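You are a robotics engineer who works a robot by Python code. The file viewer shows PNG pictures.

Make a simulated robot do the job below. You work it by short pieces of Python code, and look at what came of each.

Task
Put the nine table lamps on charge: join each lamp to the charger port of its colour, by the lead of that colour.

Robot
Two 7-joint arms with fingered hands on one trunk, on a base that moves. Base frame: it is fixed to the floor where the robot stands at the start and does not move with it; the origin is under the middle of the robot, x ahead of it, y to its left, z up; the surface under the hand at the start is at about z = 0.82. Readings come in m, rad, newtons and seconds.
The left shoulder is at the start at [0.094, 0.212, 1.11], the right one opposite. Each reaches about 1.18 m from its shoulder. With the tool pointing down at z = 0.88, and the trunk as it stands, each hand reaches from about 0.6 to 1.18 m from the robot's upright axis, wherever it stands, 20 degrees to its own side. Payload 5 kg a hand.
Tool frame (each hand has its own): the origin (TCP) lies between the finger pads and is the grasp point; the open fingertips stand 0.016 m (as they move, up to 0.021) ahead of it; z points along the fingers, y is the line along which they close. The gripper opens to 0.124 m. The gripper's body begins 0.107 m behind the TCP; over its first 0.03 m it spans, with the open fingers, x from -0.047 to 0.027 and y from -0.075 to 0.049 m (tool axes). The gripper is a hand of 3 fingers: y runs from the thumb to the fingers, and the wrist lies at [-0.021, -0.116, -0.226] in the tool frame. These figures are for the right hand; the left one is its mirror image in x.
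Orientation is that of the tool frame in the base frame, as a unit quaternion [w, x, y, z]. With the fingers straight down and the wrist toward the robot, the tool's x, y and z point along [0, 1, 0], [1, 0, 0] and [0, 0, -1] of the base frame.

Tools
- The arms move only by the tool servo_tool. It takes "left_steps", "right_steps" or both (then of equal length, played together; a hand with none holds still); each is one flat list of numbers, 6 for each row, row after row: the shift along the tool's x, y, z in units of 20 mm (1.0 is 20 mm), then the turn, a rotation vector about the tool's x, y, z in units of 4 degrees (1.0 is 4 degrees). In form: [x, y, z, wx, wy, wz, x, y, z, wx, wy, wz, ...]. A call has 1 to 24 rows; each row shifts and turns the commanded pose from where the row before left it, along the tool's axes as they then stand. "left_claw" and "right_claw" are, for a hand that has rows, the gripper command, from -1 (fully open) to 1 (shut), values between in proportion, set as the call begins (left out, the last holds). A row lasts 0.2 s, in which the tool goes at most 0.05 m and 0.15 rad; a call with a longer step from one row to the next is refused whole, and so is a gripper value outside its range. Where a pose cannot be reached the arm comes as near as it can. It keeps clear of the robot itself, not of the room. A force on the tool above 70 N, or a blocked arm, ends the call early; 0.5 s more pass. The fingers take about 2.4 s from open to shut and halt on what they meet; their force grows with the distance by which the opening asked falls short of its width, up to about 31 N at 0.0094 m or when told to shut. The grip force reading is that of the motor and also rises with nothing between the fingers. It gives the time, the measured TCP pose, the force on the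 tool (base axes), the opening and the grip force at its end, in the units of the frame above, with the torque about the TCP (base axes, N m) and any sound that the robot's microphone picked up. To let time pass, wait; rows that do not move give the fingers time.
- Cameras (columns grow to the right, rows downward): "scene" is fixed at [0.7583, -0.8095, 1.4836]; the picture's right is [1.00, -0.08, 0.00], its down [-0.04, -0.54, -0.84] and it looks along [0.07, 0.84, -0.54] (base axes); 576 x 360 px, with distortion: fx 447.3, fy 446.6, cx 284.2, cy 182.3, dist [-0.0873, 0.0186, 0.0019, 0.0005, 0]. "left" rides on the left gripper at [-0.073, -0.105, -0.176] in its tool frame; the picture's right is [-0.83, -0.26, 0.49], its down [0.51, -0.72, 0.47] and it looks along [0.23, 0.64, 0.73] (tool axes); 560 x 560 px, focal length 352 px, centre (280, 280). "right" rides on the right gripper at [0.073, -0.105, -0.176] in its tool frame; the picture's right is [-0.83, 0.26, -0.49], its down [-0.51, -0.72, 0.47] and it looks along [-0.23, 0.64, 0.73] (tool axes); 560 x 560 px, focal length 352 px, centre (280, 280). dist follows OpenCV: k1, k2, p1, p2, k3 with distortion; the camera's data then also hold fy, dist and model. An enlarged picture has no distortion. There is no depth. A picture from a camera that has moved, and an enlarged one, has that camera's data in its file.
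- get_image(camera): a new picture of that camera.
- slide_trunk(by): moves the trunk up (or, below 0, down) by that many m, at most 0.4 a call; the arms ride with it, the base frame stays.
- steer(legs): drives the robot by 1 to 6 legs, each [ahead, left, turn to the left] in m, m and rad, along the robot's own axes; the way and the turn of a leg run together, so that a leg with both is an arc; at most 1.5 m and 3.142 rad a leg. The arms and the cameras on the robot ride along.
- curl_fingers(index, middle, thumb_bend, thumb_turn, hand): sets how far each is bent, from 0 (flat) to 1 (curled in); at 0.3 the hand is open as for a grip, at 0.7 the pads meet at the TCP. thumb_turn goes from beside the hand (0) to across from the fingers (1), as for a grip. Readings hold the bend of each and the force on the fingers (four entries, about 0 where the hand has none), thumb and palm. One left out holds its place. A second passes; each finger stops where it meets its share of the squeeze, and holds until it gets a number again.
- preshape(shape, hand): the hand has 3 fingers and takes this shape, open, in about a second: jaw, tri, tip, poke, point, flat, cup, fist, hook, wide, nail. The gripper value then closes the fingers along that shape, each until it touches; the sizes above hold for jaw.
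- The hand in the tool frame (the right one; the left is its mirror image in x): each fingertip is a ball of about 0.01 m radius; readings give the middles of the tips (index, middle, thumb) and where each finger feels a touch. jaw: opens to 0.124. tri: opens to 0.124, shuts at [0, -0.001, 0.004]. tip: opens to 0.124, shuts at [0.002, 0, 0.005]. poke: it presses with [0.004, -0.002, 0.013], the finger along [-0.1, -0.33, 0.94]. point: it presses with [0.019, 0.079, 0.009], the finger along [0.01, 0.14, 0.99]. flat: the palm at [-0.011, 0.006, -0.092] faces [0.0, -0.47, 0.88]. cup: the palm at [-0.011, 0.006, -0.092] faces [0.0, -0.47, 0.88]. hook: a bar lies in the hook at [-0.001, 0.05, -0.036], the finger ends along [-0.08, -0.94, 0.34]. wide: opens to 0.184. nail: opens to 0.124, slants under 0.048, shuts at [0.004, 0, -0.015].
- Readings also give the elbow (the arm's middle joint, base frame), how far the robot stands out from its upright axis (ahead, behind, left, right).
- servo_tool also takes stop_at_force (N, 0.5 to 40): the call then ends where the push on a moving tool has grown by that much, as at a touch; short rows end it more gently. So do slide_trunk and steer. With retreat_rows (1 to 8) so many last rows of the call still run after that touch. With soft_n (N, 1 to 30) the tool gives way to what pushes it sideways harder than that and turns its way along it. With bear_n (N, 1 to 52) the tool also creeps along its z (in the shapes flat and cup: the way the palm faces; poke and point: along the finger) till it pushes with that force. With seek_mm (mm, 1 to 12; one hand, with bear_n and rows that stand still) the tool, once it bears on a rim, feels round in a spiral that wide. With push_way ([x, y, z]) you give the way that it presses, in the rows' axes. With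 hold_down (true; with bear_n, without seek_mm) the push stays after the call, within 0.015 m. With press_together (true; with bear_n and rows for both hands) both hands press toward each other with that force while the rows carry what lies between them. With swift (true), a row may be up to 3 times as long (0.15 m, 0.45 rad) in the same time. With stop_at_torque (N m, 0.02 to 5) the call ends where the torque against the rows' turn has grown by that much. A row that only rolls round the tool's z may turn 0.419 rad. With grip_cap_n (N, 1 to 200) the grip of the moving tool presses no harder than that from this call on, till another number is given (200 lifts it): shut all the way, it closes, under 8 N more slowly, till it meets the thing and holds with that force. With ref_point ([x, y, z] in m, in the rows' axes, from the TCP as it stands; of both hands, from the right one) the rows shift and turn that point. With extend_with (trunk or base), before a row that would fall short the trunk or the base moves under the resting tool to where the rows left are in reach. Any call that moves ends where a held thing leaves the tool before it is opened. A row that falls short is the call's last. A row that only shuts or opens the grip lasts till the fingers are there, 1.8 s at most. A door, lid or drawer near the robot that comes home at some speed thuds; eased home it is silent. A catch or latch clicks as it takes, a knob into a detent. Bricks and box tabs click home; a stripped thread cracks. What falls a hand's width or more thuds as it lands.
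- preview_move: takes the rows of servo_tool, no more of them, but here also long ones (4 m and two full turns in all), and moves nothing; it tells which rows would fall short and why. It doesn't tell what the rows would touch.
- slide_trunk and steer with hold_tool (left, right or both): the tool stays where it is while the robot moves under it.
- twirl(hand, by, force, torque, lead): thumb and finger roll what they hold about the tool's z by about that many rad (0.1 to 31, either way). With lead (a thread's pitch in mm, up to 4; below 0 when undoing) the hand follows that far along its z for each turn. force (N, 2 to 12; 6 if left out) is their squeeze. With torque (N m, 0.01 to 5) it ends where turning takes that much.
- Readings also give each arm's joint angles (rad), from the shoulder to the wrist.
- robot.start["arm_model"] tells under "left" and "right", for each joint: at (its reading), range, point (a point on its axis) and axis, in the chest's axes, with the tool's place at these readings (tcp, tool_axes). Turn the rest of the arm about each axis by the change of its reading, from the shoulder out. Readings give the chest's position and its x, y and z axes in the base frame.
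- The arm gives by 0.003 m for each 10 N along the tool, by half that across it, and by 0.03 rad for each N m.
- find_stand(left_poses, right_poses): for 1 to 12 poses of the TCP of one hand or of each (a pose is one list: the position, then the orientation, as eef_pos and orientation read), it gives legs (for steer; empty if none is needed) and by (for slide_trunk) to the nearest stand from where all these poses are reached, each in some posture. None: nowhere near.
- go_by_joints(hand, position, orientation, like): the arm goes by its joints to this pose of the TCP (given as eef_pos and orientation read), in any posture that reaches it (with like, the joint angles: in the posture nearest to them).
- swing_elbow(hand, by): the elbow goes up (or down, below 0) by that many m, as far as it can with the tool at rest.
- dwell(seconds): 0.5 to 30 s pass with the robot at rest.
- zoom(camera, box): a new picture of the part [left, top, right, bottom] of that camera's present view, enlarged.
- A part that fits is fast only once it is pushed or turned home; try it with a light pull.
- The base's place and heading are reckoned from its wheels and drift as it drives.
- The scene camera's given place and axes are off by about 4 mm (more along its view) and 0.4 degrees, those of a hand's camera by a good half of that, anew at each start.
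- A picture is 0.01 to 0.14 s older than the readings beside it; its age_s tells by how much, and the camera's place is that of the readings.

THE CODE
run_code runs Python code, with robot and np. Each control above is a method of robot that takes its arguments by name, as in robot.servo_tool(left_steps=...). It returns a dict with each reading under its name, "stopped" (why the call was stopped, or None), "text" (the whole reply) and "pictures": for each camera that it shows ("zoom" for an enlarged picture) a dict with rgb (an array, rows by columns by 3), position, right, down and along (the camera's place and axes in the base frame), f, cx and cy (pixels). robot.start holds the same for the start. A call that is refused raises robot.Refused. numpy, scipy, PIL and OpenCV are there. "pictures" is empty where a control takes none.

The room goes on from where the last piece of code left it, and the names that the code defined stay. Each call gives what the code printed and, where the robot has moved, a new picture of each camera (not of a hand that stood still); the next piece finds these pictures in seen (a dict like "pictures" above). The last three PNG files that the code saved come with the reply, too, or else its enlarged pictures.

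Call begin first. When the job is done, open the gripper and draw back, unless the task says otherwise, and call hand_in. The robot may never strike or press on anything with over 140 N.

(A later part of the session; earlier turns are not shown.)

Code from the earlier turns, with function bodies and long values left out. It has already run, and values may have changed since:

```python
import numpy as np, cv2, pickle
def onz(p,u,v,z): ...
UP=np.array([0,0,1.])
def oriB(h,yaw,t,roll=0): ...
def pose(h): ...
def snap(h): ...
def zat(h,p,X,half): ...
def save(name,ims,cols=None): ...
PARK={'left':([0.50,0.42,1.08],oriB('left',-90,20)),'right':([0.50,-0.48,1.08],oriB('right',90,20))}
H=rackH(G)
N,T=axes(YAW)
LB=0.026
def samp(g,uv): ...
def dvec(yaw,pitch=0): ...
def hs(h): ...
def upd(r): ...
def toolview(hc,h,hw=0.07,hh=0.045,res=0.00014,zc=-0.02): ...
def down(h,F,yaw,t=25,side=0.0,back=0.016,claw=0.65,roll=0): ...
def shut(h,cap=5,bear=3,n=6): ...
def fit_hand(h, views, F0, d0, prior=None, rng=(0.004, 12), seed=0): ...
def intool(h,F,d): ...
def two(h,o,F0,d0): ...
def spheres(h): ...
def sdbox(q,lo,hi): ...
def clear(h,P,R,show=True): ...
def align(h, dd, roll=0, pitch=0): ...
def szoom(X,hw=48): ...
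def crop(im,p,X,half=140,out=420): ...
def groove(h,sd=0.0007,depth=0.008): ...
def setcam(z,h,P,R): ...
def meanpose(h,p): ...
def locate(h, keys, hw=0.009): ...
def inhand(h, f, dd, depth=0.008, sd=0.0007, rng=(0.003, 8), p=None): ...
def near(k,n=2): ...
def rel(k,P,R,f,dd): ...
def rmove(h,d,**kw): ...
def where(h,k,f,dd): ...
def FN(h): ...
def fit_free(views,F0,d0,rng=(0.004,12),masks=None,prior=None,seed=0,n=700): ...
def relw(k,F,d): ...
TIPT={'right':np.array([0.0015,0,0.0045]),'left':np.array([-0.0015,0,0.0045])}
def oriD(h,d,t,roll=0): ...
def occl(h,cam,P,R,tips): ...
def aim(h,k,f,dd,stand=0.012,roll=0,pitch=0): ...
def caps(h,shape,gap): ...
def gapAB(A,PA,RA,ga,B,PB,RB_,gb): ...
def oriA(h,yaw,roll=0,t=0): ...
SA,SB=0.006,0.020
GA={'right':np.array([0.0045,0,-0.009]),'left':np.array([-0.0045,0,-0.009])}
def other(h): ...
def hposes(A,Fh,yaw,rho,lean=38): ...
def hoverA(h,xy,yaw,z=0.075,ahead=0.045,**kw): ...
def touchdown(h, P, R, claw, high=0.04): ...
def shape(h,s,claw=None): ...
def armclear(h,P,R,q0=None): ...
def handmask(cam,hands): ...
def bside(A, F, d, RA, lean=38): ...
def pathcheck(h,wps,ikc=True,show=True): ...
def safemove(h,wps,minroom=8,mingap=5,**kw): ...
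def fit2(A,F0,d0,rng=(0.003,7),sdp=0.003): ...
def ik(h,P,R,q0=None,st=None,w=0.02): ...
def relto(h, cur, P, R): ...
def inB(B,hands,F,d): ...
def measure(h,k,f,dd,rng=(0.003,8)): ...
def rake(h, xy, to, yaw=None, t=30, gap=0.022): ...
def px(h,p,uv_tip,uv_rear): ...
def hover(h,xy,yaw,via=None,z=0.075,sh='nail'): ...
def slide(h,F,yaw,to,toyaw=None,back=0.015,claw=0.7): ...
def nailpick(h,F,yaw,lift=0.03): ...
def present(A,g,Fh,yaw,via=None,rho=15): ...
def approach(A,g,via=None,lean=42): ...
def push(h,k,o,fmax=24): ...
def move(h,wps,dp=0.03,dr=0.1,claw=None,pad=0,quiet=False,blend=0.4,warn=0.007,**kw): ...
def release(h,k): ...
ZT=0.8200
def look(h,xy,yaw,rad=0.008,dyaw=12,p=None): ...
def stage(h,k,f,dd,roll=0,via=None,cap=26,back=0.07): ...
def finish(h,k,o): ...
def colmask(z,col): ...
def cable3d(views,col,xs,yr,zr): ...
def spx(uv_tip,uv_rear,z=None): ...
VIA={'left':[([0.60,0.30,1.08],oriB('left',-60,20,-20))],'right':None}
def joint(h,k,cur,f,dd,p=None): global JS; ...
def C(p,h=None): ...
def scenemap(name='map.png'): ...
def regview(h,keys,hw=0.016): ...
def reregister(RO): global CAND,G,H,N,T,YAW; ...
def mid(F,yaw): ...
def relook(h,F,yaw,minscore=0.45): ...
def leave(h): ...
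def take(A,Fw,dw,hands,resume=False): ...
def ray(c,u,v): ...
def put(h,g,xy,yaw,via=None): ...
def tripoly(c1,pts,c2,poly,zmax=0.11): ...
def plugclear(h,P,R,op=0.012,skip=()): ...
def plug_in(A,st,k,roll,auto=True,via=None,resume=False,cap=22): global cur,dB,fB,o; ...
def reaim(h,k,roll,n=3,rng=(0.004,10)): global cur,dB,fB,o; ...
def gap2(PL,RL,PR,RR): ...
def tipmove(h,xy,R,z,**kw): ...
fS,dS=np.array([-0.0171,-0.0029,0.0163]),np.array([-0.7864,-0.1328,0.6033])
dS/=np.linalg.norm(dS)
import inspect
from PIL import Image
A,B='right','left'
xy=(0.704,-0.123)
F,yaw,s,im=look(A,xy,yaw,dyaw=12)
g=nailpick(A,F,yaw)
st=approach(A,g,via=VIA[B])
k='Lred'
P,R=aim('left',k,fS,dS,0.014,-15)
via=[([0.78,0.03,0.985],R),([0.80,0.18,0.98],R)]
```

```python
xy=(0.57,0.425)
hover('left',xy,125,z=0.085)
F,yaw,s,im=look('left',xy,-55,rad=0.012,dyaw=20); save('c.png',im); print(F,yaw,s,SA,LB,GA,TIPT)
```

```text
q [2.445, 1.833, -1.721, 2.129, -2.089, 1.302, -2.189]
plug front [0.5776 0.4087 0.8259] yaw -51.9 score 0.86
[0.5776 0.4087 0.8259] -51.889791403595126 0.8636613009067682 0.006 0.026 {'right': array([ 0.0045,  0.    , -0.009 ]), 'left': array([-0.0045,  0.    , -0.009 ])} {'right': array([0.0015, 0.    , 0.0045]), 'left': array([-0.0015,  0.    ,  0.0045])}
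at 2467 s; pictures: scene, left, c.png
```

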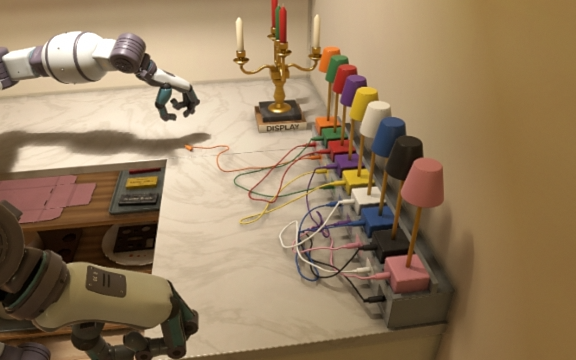

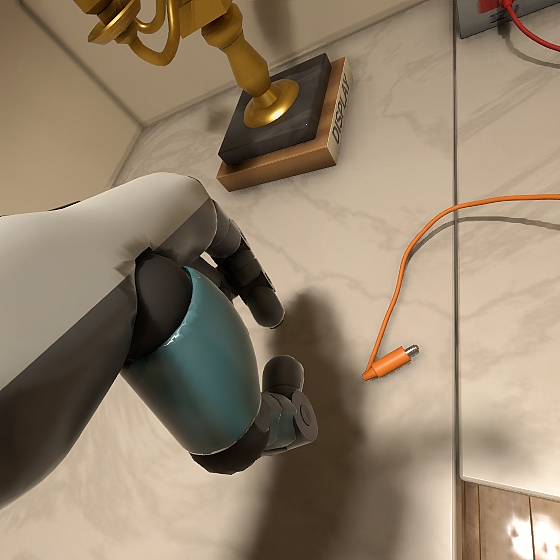

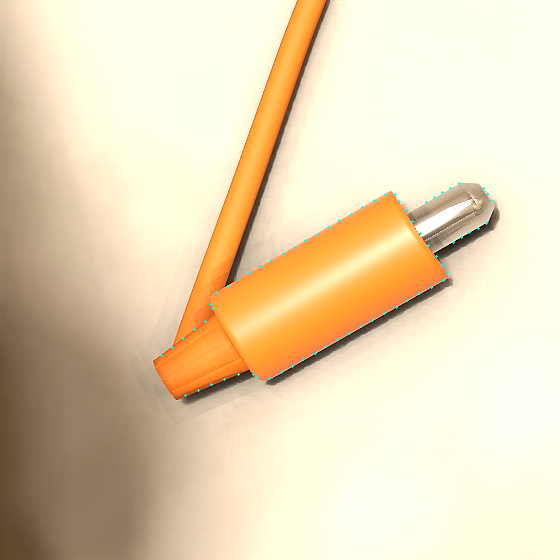

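```python
Fr=F-dvec(yaw)*LB
ok=slide('left',Fr,yaw+180,(0.645,0.06),115,back=LB-0.009,claw=0.72)
safemove('left',[([0.62,0.12,0.95],None),PARK['left']],quiet=True); scenemap()
```

```text
down: off plan [-0.4 -1.  -0.9] touch None
None [0.5708 0.4159 0.8362]
left open 0.0071 grip 4.4 ff [4.7, 0.0, 0.0, 0.0, 3.7, 0.0] tips [-0.0034, 0.0119, 0.0047] [0.0, -0.0128, 0.0038] touch [[-0.0045, 0.008, 0.0099], None, [-0.0009, -0.0051, 0.0077]] F [0.01, 0.97, 1.98]
left open 0.0044 grip 4.0 ff [3.4, 0.0, 0.0, 0.0, 4.2, 0.0] tips [-0.0022, 0.0122, 0.0051] [-0.0001, -0.0117, 0.0024] touch [[-0.0019, 0.005, 0.0083], None, [-0.0008, -0.0047, 0.0077]] F [-0.1, 0.9, 3.1]
at 2491 s; pictures: scene, left, map.png
```

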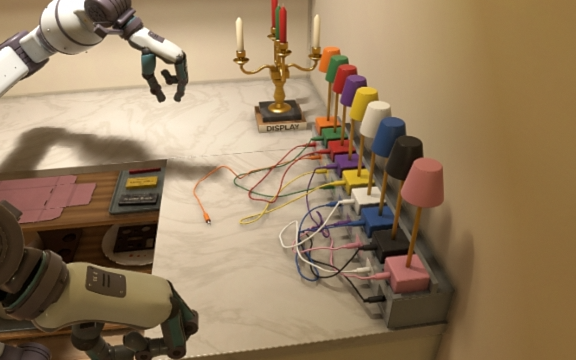

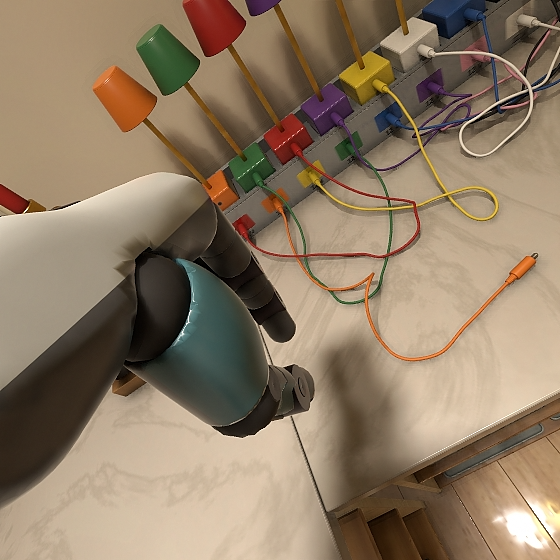

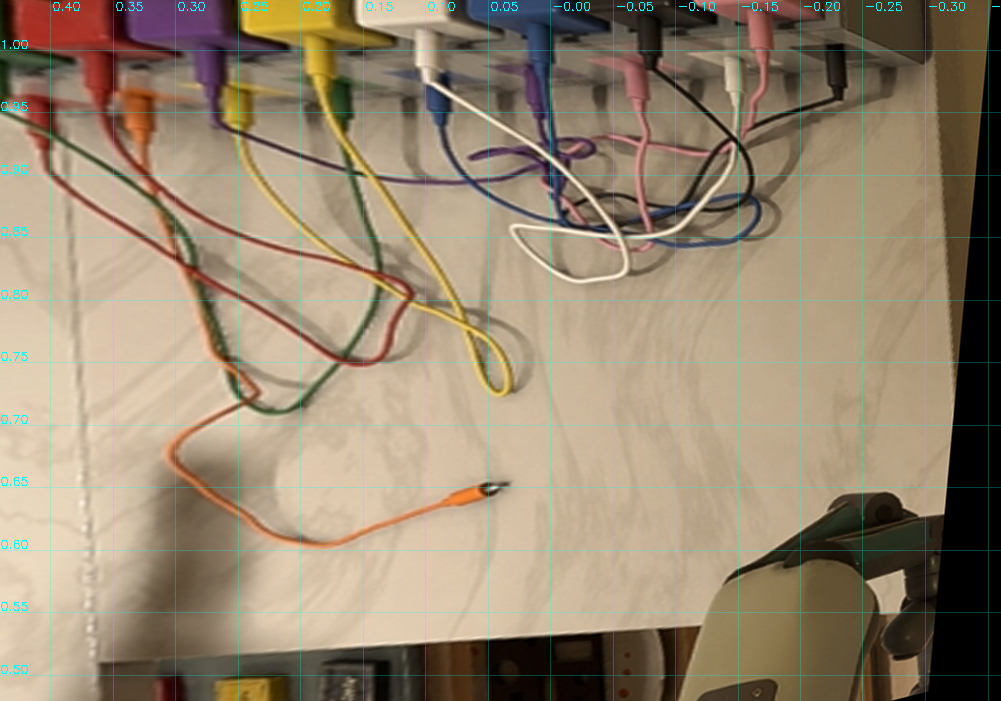

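```python
A,B='right','left'
xy=(0.645,0.06); yaw=-72
hover(A,xy,yaw,via=[([0.64,-0.15,1.0],oriA(A,-75))]); F,yaw,s,im=look(A,xy,yaw,rad=0.01,dyaw=14); save('c.png',im); print(F,yaw,s)
```

```text
q [2.283, 0.255, -1.644, 1.948, -2.145, 1.389, -1.689]
plug front [0.6489 0.0479 0.8259] yaw -72.6 score 0.91
[0.6489 0.0479 0.8259] -72.60097088036284 0.9087196091505197
at 2495 s; pictures: scene, right, c.png
```

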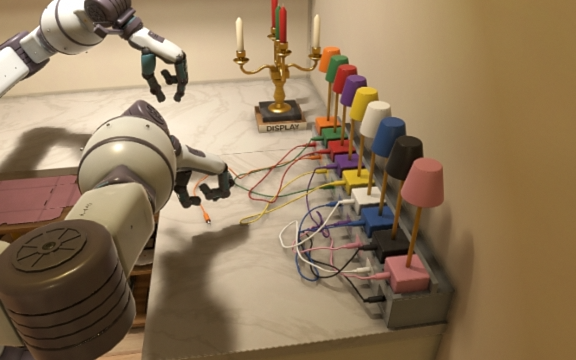

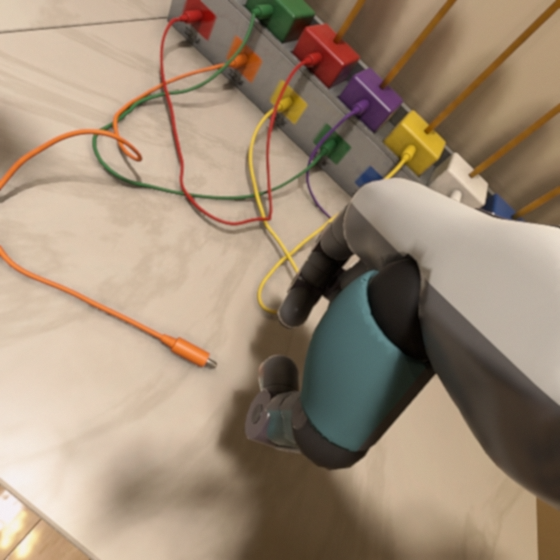

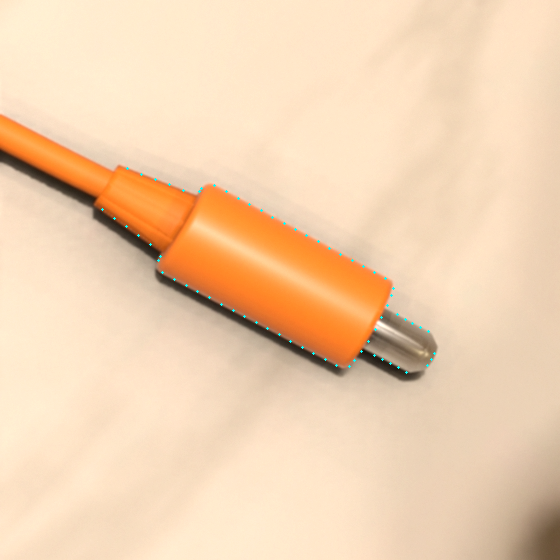

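```python
k='Lorange'
for ro in (-5,-10,-15,-20):
    P,R=aim('left',k,fS,dS,0.014,ro); print(ro,P); clear('left',H[k]-R@fS,R)
g=nailpick(A,F,yaw); present(A,g,[0.75,-0.04,0.935],-55)
st=approach(A,g,via=VIA[B]); inB(B,st[2],st[0],st[1])
```

```text
-5 [0.9089 0.3512 0.9161]
clear [(17, 'thk', 'base'), (24, 'dip', 'base'), (28, 'mcp', 'cand'), (32, 'cam', 'shade')] [(95, 'mpip', 'table')]
-10 [0.9089 0.3514 0.9161]
clear [(18, 'thk', 'base'), (20, 'mcp', 'cand'), (24, 'dip', 'base'), (28, 'cam', 'shade')] [(92, 'mpip', 'table')]
-15 [0.9088 0.3516 0.9161]
clear [(13, 'mcp', 'cand'), (19, 'thk', 'base'), (24, 'dip', 'base'), (27, 'dip', 'rack')] [(88, 'mpip', 'table')]
-20 [0.9088 0.3518 0.9161]
clear [(7, 'mcp', 'cand'), (20, 'thk', 'base'), (25, 'dip', 'base'), (25, 'dip', 'rack')] [(85, 'mpip', 'table')]
down: off plan [0.1 1.8 0.6] touch [[0.0095, 0.0149, -0.005], None, None]
None [0.6481 0.0508 0.8142]
right open 0.0073 grip 4.9 ff [6.2, 0.0, 0.1, 0.0, 3.9, 0.1] tips [0.0057, 0.0107, -0.0144] [0.0027, -0.0162, -0.017] touch [[0.0082, 0.0069, -0.0098], None, [0.0026, -0.0064, -0.0145]] F [0.41, 0.17, 2.97]
right open 0.0042 grip 12.2 ff [9.3, 0.1, 0.0, 0.0, 9.0, 0.0] tips [0.0058, 0.0105, -0.0141] [0.0023, -0.015, -0.0169] touch [[0.0048, 0.0029, -0.0117], None, [0.0023, -0.0065, -0.0139]] F [1.2, -0.2, 0.0]
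right open 0.0041 grip 12.1 ff [9.3, 0.1, 0.1, 0.0, 9.1, 0.0] tips [0.0058, 0.0105, -0.0141] [0.0023, -0.015, -0.0169] touch [[0.0048, 0.003, -0.0116], None, [0.0028, -0.0074, -0.0147]] F [-0.1, -0.9, 0.3]
two-view fit 1.80 shift in A axes [ 1.4  0.  -2.1] dir [-0.998  0.022 -0.056]
two-view fit 1.57 shift in A axes [0.6 0.1 0.3] dir [-0.996  0.026 -0.09 ]
for B: back 18.6 across 0.1 outward -0.3
at 2516 s; pictures: scene, right, left, a.png
```

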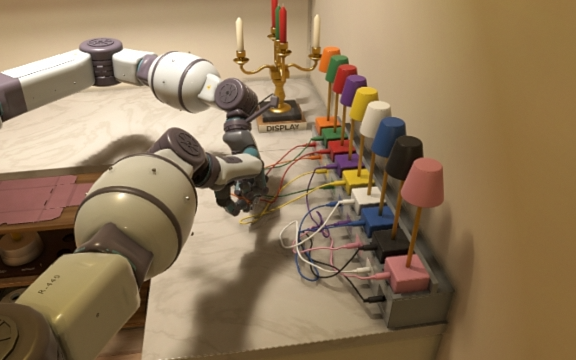

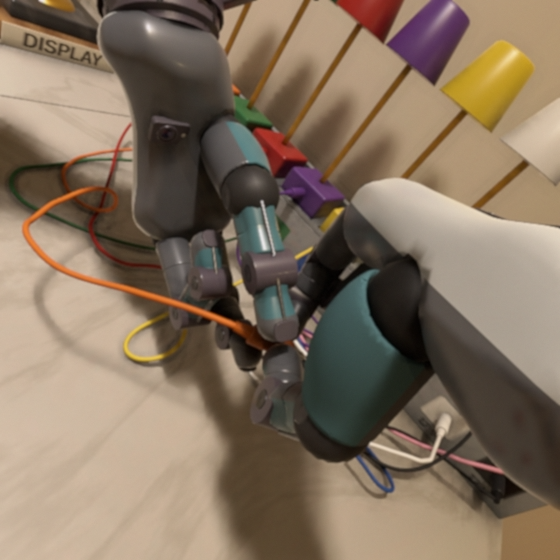

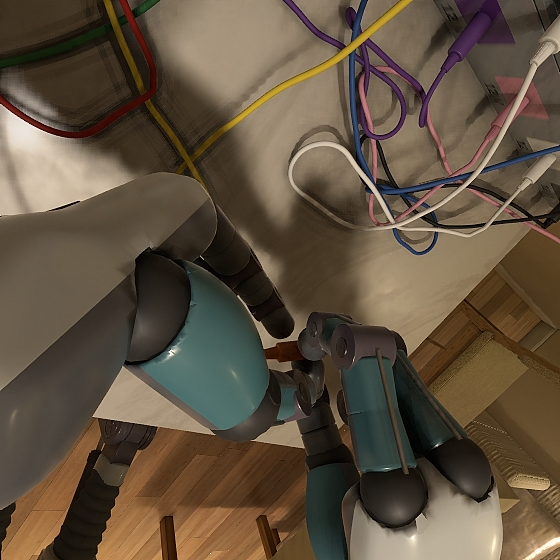

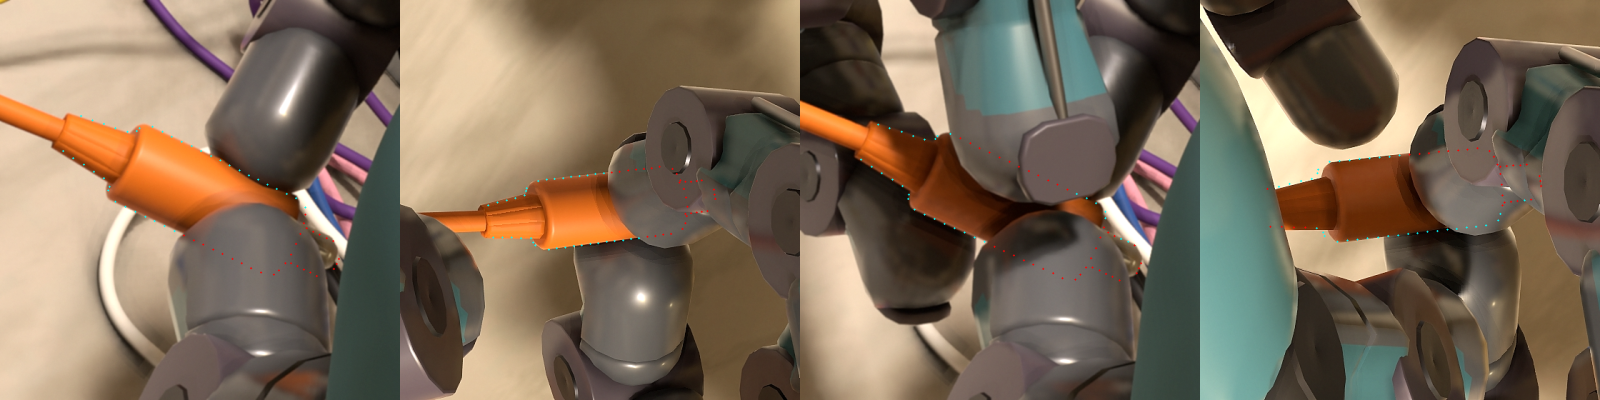

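```python
k='Lorange'
P,R=aim('left',k,fS,dS,0.014,-12)
via=[([0.77,0.04,0.99],R),([0.79,0.28,0.985],R)]
plug_in(A,st,k,-12,via=via,auto=False)
```

```text
for B: back 18.6 across 0.1 outward -0.3
left open 0.0094 grip 5.4 ff [5.1, 0.0, 0.1, 0.0, 4.0, 0.0] tips [-0.0028, 0.0124, 0.006] [0.0003, -0.0147, 0.0031] touch [[-0.0032, 0.0061, 0.0056], None, [-0.0001, -0.0064, 0.0046]] F [0.15, -0.1, 0.16]
left open 0.0081 grip 13.9 ff [12.4, 0.0, 0.1, 0.1, 12.2, 0.2] tips [-0.0028, 0.0124, 0.006] [0.0006, -0.0141, 0.0033] touch [[-0.0017, 0.0058, 0.005], None, [0.0002, -0.0067, 0.0031]] F [0.3, -0.7, 0.0]
fit 0.84 in tool: front [-0.0171 -0.004   0.0161] dir [-0.8153 -0.1396  0.562 ] lean 34.6 side -8.0 back 19.9 off [ 0.2 -0.4  0.2]
clear [(16, 'mcp', 'cand'), (17, 'cam', 'shade'), (17, 'thk', 'base'), (24, 'dip', 'base')] [(93, 'mpip', 'table')]
left at [0.9096 0.3533 0.9165] err [ 0.7  0.7 -0.4] rot [ 0.2 -0.2  0.1] F [0.07, 0.47, 0.37] stop stopped in row 5 (left hand): the held thing left the tool; the commanded pose is now the  q [ 2.48  0.97 -2.02  1.49 -2.08  1.37 -0.51] elb [0.38 0.41 1.19]
left open 0.0 grip 17.8 ff [0.0, 0.1, 0.0, 0.0, 0.0, 0.0] tips [-0.0051, 0.0015, 0.0046] [0.0094, -0.0014, -0.0005] touch None F [0.07, 0.47, 0.37]
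sockets ['Lorange'] shift [-0.1  0.7  0.2] res 0.1
fit 0.26 in tool: front [-0.0128 -0.007   0.0134] dir [-0.7404 -0.3491  0.5745] lean 37.8 side -20.4 back 20.1 off [-0.1 -0.  -0.2]
pin tip (in,left,up) mm [-17.7  -3.7   0.5] yaw -12.6 pitch -0.3
joint fit 0.38, scene points 32 moved in tool [0.8 1.4 2.9] pin tip (in,left,up) mm [-16.9  -2.9  -2.4] yaw -12.7 pitch 0.6
(-5, 'cam', 'shade')
Traceback (most recent call last):
  File "code225", line 4, in <module>
    plug_in(A,st,k,-12,via=via,auto=False)
    ~~~~~~~^^^^^^^^^^^^^^^^^^^^^^^^^^^^^^^
  File "code162", line 5, in plug_in
    cur,fB,dB,o=stage(B,k,fB,dB,roll=roll,via=via,cap=cap)
                ~~~~~^^^^^^^^^^^^^^^^^^^^^^^^^^^^^^^^^^^^^
RuntimeError: tight
at 2539 s; pictures: scene, right, left, b.png
```

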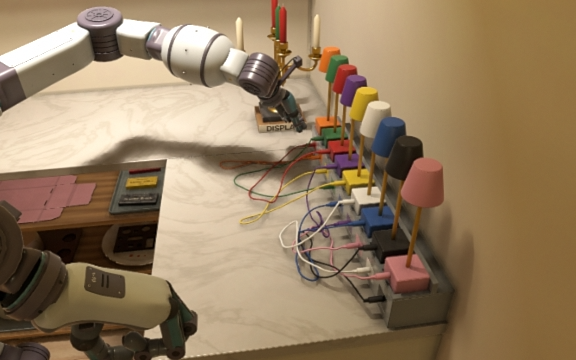

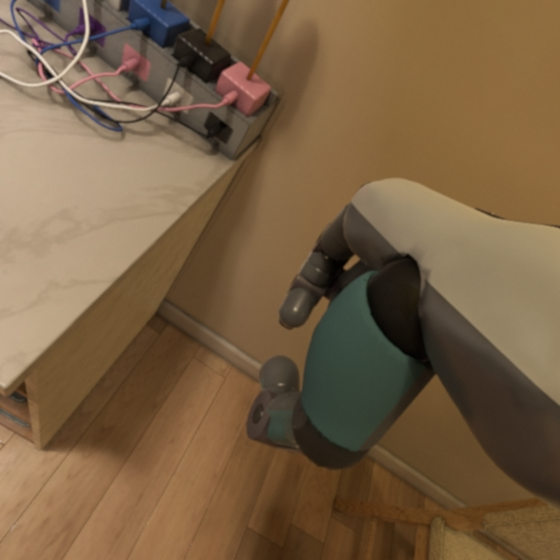

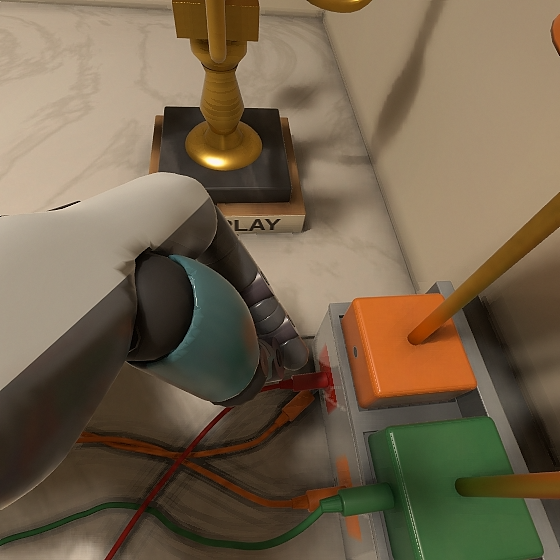

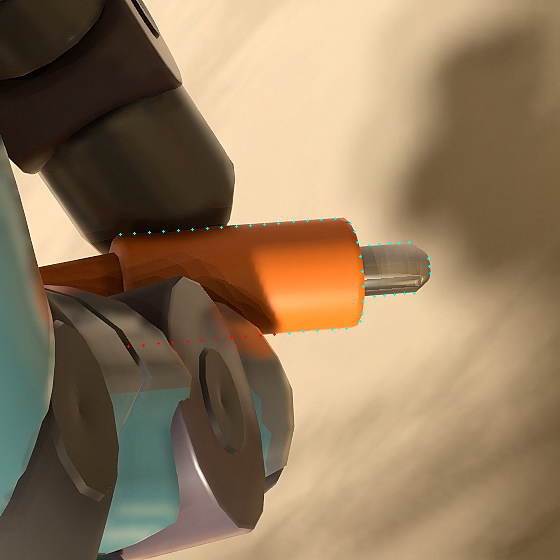

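```python
P,R=pose('left')
safemove('left',[(P-N*0.05+UP*0.02,R)],quiet=True,claw=0.6,grip_cap_n=14)
p=snap('left'); Image.fromarray(p['rgb']).save('l.png')
z=zat('left',p,np.array([0.9,0.38,0.826]),130); save('c.png',z['rgb'])
safemove('left',[([0.74,0.33,1.02],oriB('left',-35,25)),PARK['left']],quiet=True); scenemap()
```

```text
at 2545 s; pictures: scene, left, l.png, c.png, map.png
```

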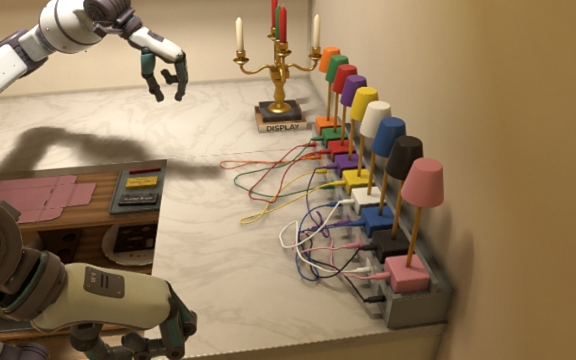

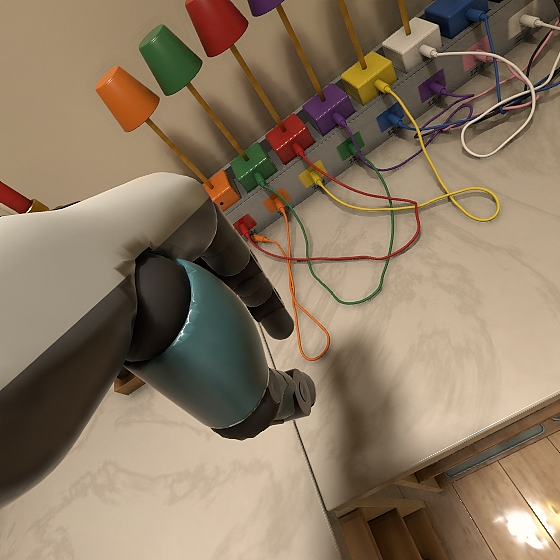

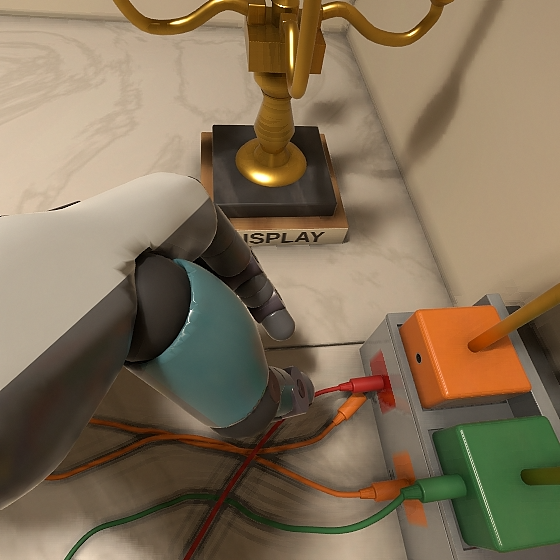

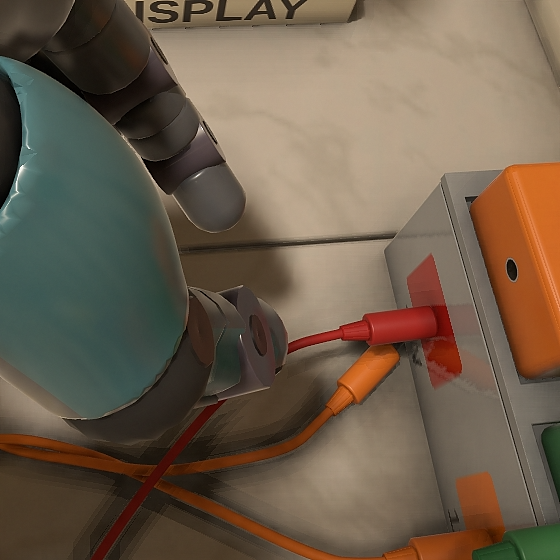

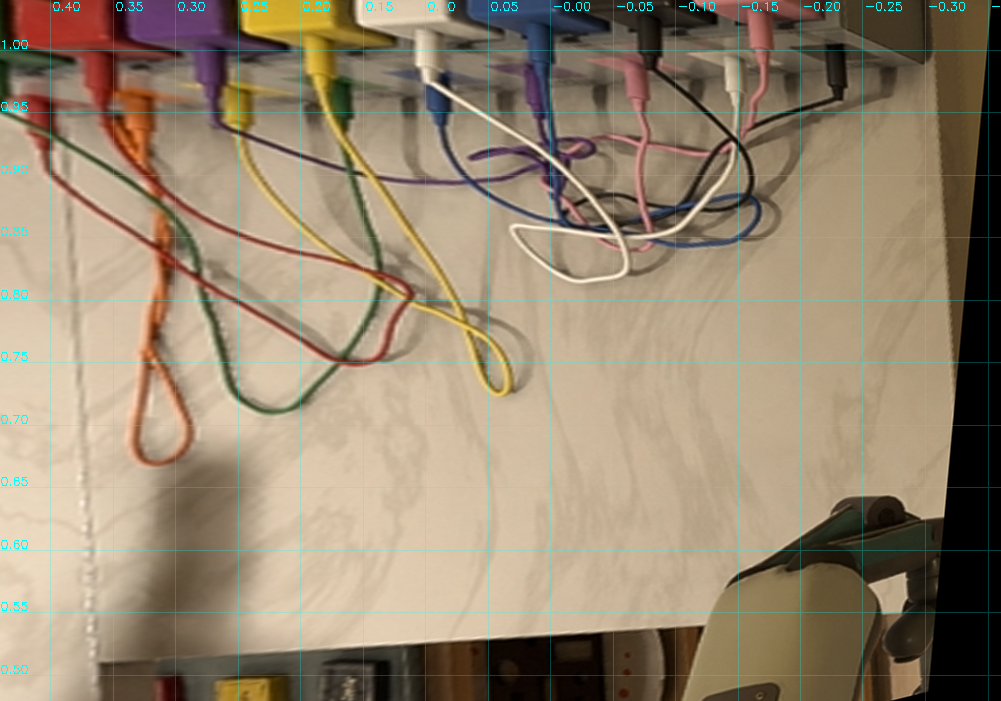

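```python
import types
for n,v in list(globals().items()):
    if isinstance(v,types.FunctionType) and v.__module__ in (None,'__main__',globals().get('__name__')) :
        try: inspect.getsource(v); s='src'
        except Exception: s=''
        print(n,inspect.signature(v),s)
p=snap('left')
z=zat('left',p,np.array([0.86,0.31,0.826]),90); z1=zat('left',p,np.array([0.73,0.31,0.826]),100); z2=szoom(np.array([0.80,0.31,0.826]))
save('c.png',[z['rgb'],z1['rgb']]); save('d.png',z2['rgb'])
```

```text
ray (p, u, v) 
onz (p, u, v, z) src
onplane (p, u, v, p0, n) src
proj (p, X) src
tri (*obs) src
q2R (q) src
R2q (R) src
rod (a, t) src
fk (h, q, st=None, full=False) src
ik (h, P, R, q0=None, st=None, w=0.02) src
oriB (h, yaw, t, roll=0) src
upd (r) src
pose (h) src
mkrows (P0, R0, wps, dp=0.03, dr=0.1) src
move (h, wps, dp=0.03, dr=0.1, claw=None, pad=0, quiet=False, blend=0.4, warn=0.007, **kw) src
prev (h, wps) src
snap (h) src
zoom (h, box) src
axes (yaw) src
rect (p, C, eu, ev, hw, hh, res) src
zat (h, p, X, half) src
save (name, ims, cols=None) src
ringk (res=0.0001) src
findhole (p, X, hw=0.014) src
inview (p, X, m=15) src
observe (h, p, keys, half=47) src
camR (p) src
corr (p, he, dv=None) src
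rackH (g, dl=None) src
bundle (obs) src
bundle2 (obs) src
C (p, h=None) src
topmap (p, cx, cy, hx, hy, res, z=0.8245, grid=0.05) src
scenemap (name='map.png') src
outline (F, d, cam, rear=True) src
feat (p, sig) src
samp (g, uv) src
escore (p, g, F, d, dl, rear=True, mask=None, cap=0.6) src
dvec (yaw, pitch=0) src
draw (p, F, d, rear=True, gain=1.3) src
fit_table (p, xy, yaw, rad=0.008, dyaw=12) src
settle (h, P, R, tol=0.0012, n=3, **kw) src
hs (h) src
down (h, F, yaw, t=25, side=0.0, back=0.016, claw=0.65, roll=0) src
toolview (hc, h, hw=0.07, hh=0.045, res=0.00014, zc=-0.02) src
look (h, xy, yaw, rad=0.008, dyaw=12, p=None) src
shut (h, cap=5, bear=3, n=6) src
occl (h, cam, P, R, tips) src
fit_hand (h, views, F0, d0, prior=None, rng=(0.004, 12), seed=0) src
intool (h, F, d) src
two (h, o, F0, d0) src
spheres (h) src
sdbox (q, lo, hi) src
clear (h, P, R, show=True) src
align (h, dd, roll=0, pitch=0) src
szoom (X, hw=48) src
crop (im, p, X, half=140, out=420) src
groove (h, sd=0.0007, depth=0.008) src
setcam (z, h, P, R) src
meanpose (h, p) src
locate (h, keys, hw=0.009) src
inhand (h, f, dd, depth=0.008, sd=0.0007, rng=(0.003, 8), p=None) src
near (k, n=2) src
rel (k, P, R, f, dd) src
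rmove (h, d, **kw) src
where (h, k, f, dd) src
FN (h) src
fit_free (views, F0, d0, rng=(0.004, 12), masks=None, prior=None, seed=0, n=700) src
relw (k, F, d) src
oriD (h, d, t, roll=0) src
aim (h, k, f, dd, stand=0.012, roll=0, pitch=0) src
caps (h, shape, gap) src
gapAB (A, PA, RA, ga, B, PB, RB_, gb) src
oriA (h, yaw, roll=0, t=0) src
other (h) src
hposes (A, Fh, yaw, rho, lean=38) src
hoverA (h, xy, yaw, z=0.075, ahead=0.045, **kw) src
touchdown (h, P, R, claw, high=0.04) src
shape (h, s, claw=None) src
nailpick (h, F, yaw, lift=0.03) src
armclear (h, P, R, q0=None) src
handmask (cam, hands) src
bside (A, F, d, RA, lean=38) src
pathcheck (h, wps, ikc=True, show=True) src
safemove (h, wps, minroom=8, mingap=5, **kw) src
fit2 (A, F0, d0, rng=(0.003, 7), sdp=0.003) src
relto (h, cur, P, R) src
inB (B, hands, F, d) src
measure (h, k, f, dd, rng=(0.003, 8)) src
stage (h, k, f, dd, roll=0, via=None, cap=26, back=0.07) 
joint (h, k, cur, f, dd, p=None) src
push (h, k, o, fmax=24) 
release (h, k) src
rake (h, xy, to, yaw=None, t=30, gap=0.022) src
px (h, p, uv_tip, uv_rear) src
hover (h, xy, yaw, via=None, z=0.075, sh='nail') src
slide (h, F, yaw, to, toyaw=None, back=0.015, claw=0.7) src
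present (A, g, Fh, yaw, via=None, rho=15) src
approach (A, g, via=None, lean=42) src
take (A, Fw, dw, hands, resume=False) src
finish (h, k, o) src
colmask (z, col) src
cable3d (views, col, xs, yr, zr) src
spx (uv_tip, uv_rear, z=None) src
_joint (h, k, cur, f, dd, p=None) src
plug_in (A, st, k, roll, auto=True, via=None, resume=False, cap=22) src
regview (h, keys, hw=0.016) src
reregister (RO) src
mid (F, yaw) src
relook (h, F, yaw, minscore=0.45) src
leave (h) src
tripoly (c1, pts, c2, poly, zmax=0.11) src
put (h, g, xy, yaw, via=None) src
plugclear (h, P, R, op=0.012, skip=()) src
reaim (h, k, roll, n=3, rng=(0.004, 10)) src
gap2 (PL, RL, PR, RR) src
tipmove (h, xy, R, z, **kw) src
at 2545 s; pictures: c.png, d.png
```

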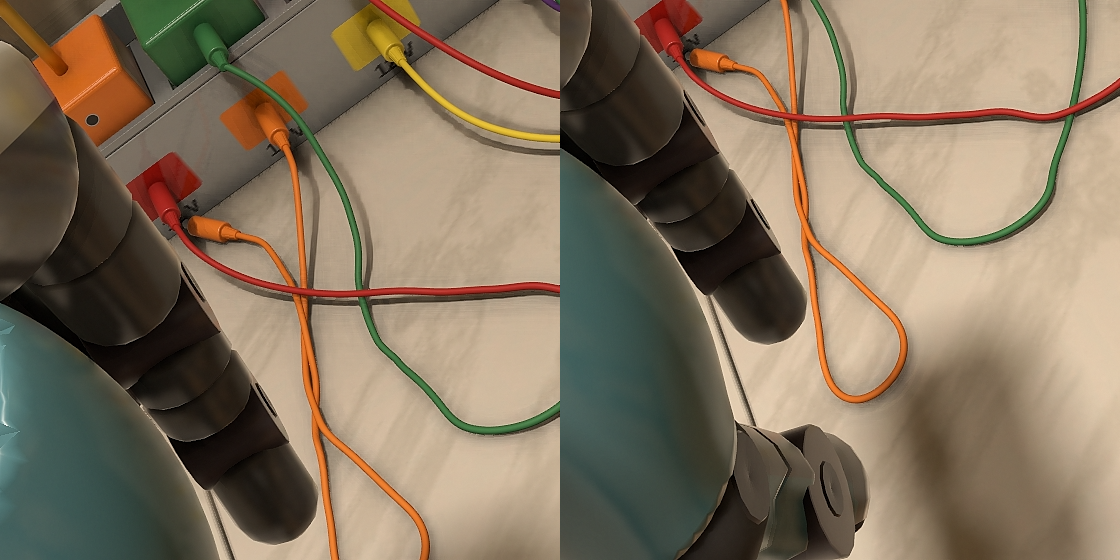

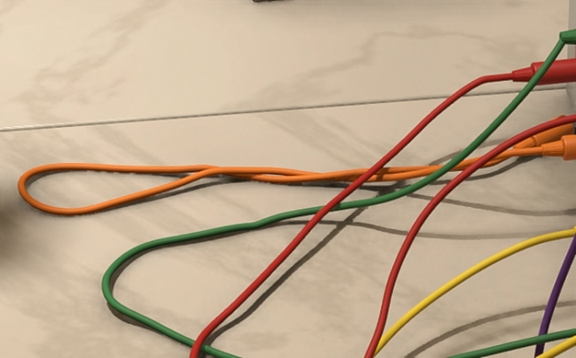

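```python
hover('left',(0.74,0.36),150,z=0.09)
p=snap('left')
ims=[zat('left',p,np.array([x,0.31,0.824]),55)['rgb'] for x in (0.85,0.79,0.74)]
save('c.png',ims)
```

```text
q [2.4, 1.34, -1.77, 1.904, -2.164, 1.593, -1.545]
at 2552 s; pictures: scene, left, c.png
```

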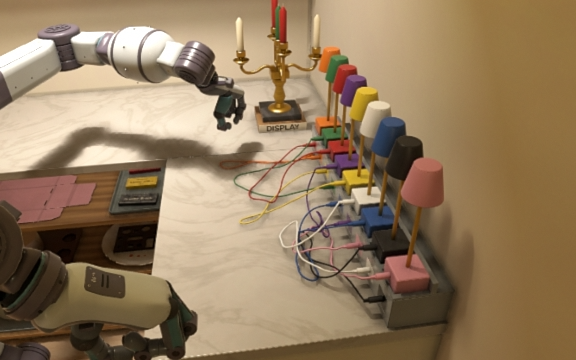

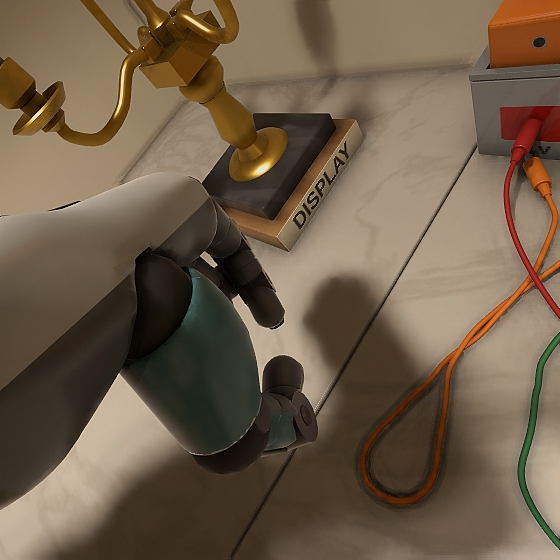

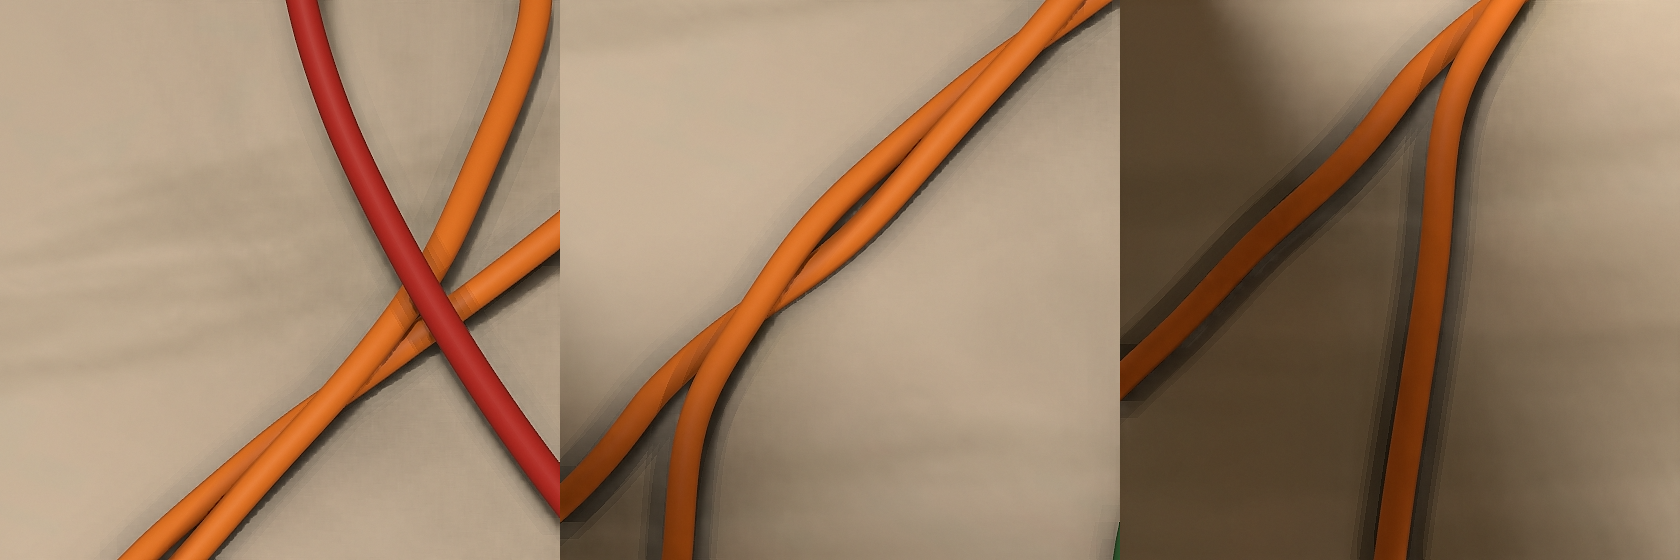

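```python
h='left'
pts=[onz(p,u,v,ZT+0.002) for u,v in [(430,381),(397,410),(372,438),(363,470),(400,503),(435,475),(445,410)]]
print(np.round(pts,3))
X=pts[1]; d=pts[2]-pts[0]; yw=np.degrees(np.arctan2(d[1],d[0]))%360; print(yw)
R=oriA(h,yw); P=X-R[:,0]*GA[h][0]; P[2]=ZT-0.0045
clear(h,P,R)
r=touchdown(h,P,R,0.68)
z=zat(h,snap(h),X,70); save('c.png',z['rgb'])
r=shut(h,cap=5,bear=3,n=4)
r=rmove(h,UP*0.006,dp=0.003,quiet=True,claw=1.0,grip_cap_n=8)
r=rmove(h,UP*0.010,dp=0.005,quiet=True,pad=1); hs(h)
```

```text
[[0.751 0.323 0.822]
 [0.721 0.331 0.822]
 [0.695 0.335 0.822]
 [0.674 0.328 0.822]
 [0.675 0.299 0.822]
 [0.702 0.291 0.822]
 [0.739 0.306 0.822]]
168.1548568358262
clear [(121, 'pip', 'cand'), (137, 'mcp', 'cand'), (143, 'dip', 'cand'), (145, 'mpip', 'cand')] [(4, 'dip', 'table')]
down: off plan [ 0.4 -0.4  1. ] touch None
None [0.7168 0.3314 0.8162]
left open 0.0002 grip 5.1 ff [0.8, 0.0, 0.0, 0.1, 0.1, 0.1] tips [-0.0066, 0.006, -0.0147] [-0.0027, -0.0095, -0.0158] touch [[-0.0115, 0.001, -0.0049], None, None] F [-0.35, 0.56, 2.87]
left open 0.0002 grip 7.8 ff [0.0, 0.1, 0.0, 0.1, 0.0, 0.0] tips [-0.0057, 0.0061, -0.0139] [-0.0027, -0.0095, -0.0158] touch None F [-0.5, 0.4, 0.4]
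at 2561 s; pictures: scene, left, c.png
```

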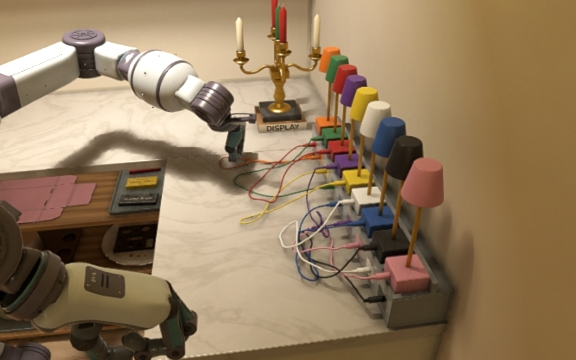

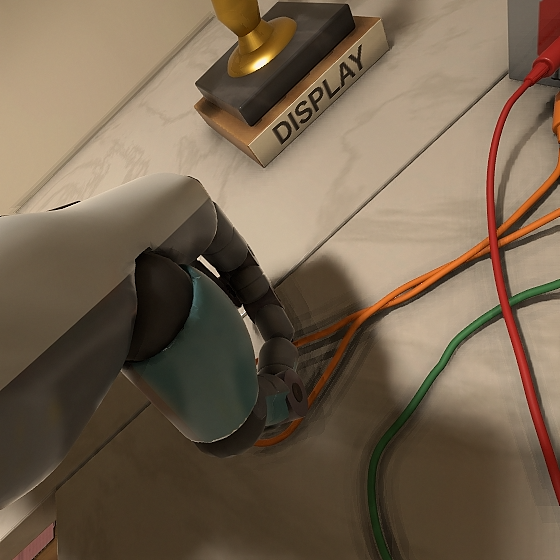

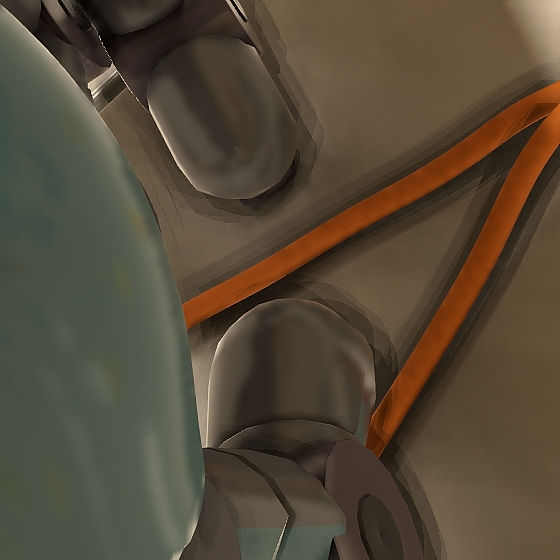

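```python
Pc,Rc=pose(h); X2=Pc+Rc@GA[h]
z=zat(h,snap(h),X2,70); z2=szoom(X2); save('c.png',[z['rgb'],crop(z2['rgb'],z2,X2,170,560)])
```

```text
at 2561 s; pictures: c.png
```

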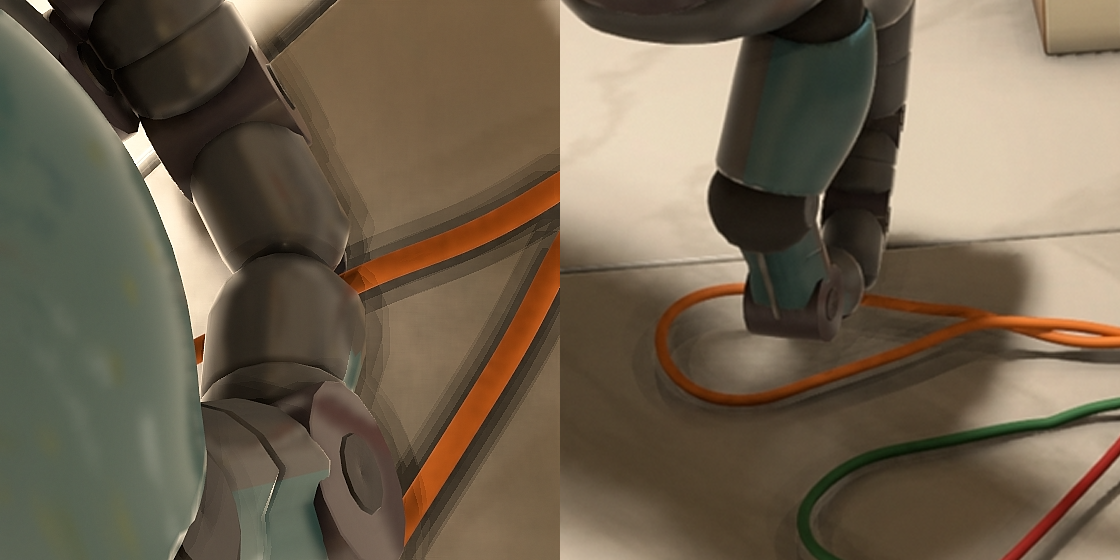

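```python
Pc,Rc=pose(h)
r=move(h,[(Pc+np.array([-0.06,-0.02,0.006]),Rc)],dp=0.005,stop_at_force=2,pad=1); hs(h)
z2=szoom(np.array([0.78,0.31,0.826]),hw=70); save('d.png',z2['rgb'])
```

```text
left at [0.6559 0.3119 0.835 ] err [-1.2 -1.  -1.4] rot [-0.  -0.1 -0.1] F [-0.6, 0.7, 0.3] stop  q [ 2.3   1.27 -1.81  2.04 -2.15  1.79 -1.03] elb [0.27 0.48 1.12]
left open 0.0002 grip 7.8 ff [0.1, 0.1, 0.0, 0.0, 0.0, 0.0] tips [-0.0057, 0.0061, -0.0139] [-0.0027, -0.0095, -0.0158] touch None F [-0.6, 0.7, 0.3]
at 2565 s; pictures: scene, left, d.png
```

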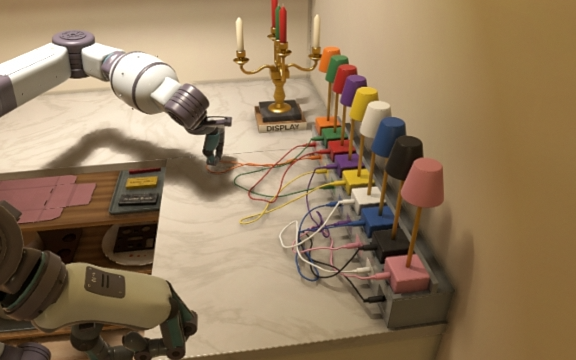

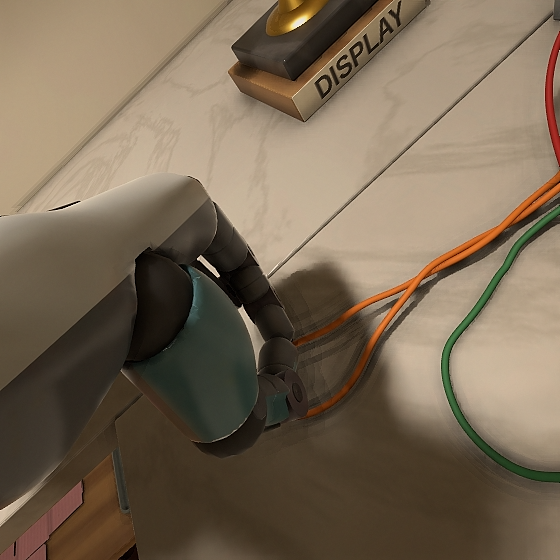

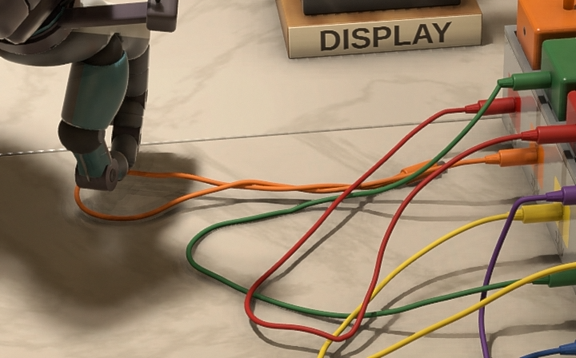

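```python
Pc,Rc=pose(h)
r=move(h,[(Pc+np.array([-0.05,-0.015,0.0]),Rc)],dp=0.004,stop_at_force=1.5,pad=1); hs(h)
z2=szoom(np.array([0.76,0.31,0.826]),hw=75); save('d.png',z2['rgb'])
```

```text
left at [0.6066 0.298  0.835 ] err [0.7 1.1 0. ] rot [0. 0. 0.] F [0.0, 0.4, -0.7] stop  q [ 2.29  1.33 -1.82  2.17 -2.16  1.83 -0.96] elb [0.24 0.49 1.12]
left open 0.0002 grip 8.2 ff [0.0, 0.1, 0.0, 0.1, 0.0, 0.0] tips [-0.0057, 0.0061, -0.0139] [-0.0027, -0.0095, -0.0158] touch None F [0.0, 0.4, -0.7]
at 2568 s; pictures: scene, left, d.png
```

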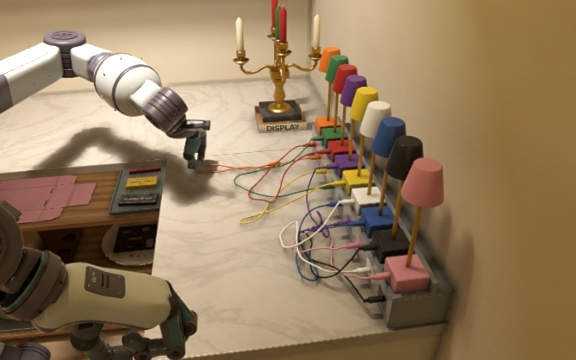

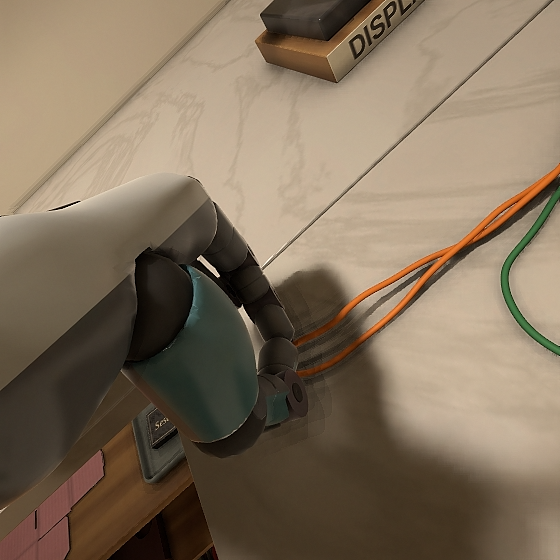

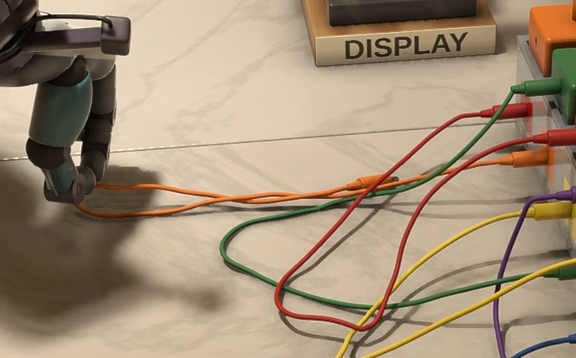

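```python
Pc,Rc=pose(h)
r=move(h,[(Pc+np.array([-0.035,-0.005,0.0]),Rc)],dp=0.003,stop_at_force=1.5,pad=2); hs(h)
z2=szoom(np.array([0.75,0.31,0.826]),hw=80); save('d.png',z2['rgb'])
```

```text
left at [0.5821 0.2935 0.8356] err [10.5  0.5  0.6] rot [-0.1  0.1 -0.1] F [1.8, -0.5, -0.2] stop stopped in row 11 (left hand): the force on the tool changed by as much as was asked; the  q [ 2.28  1.37 -1.8   2.24 -2.16  1.85 -0.95] elb [0.23 0.5  1.12]
left open 0.0002 grip 7.8 ff [0.0, 0.0, 0.0, 0.0, 0.0, 0.1] tips [-0.0057, 0.0061, -0.0139] [-0.0027, -0.0095, -0.0158] touch None F [1.8, -0.5, -0.2]
at 2571 s; pictures: scene, left, d.png
```

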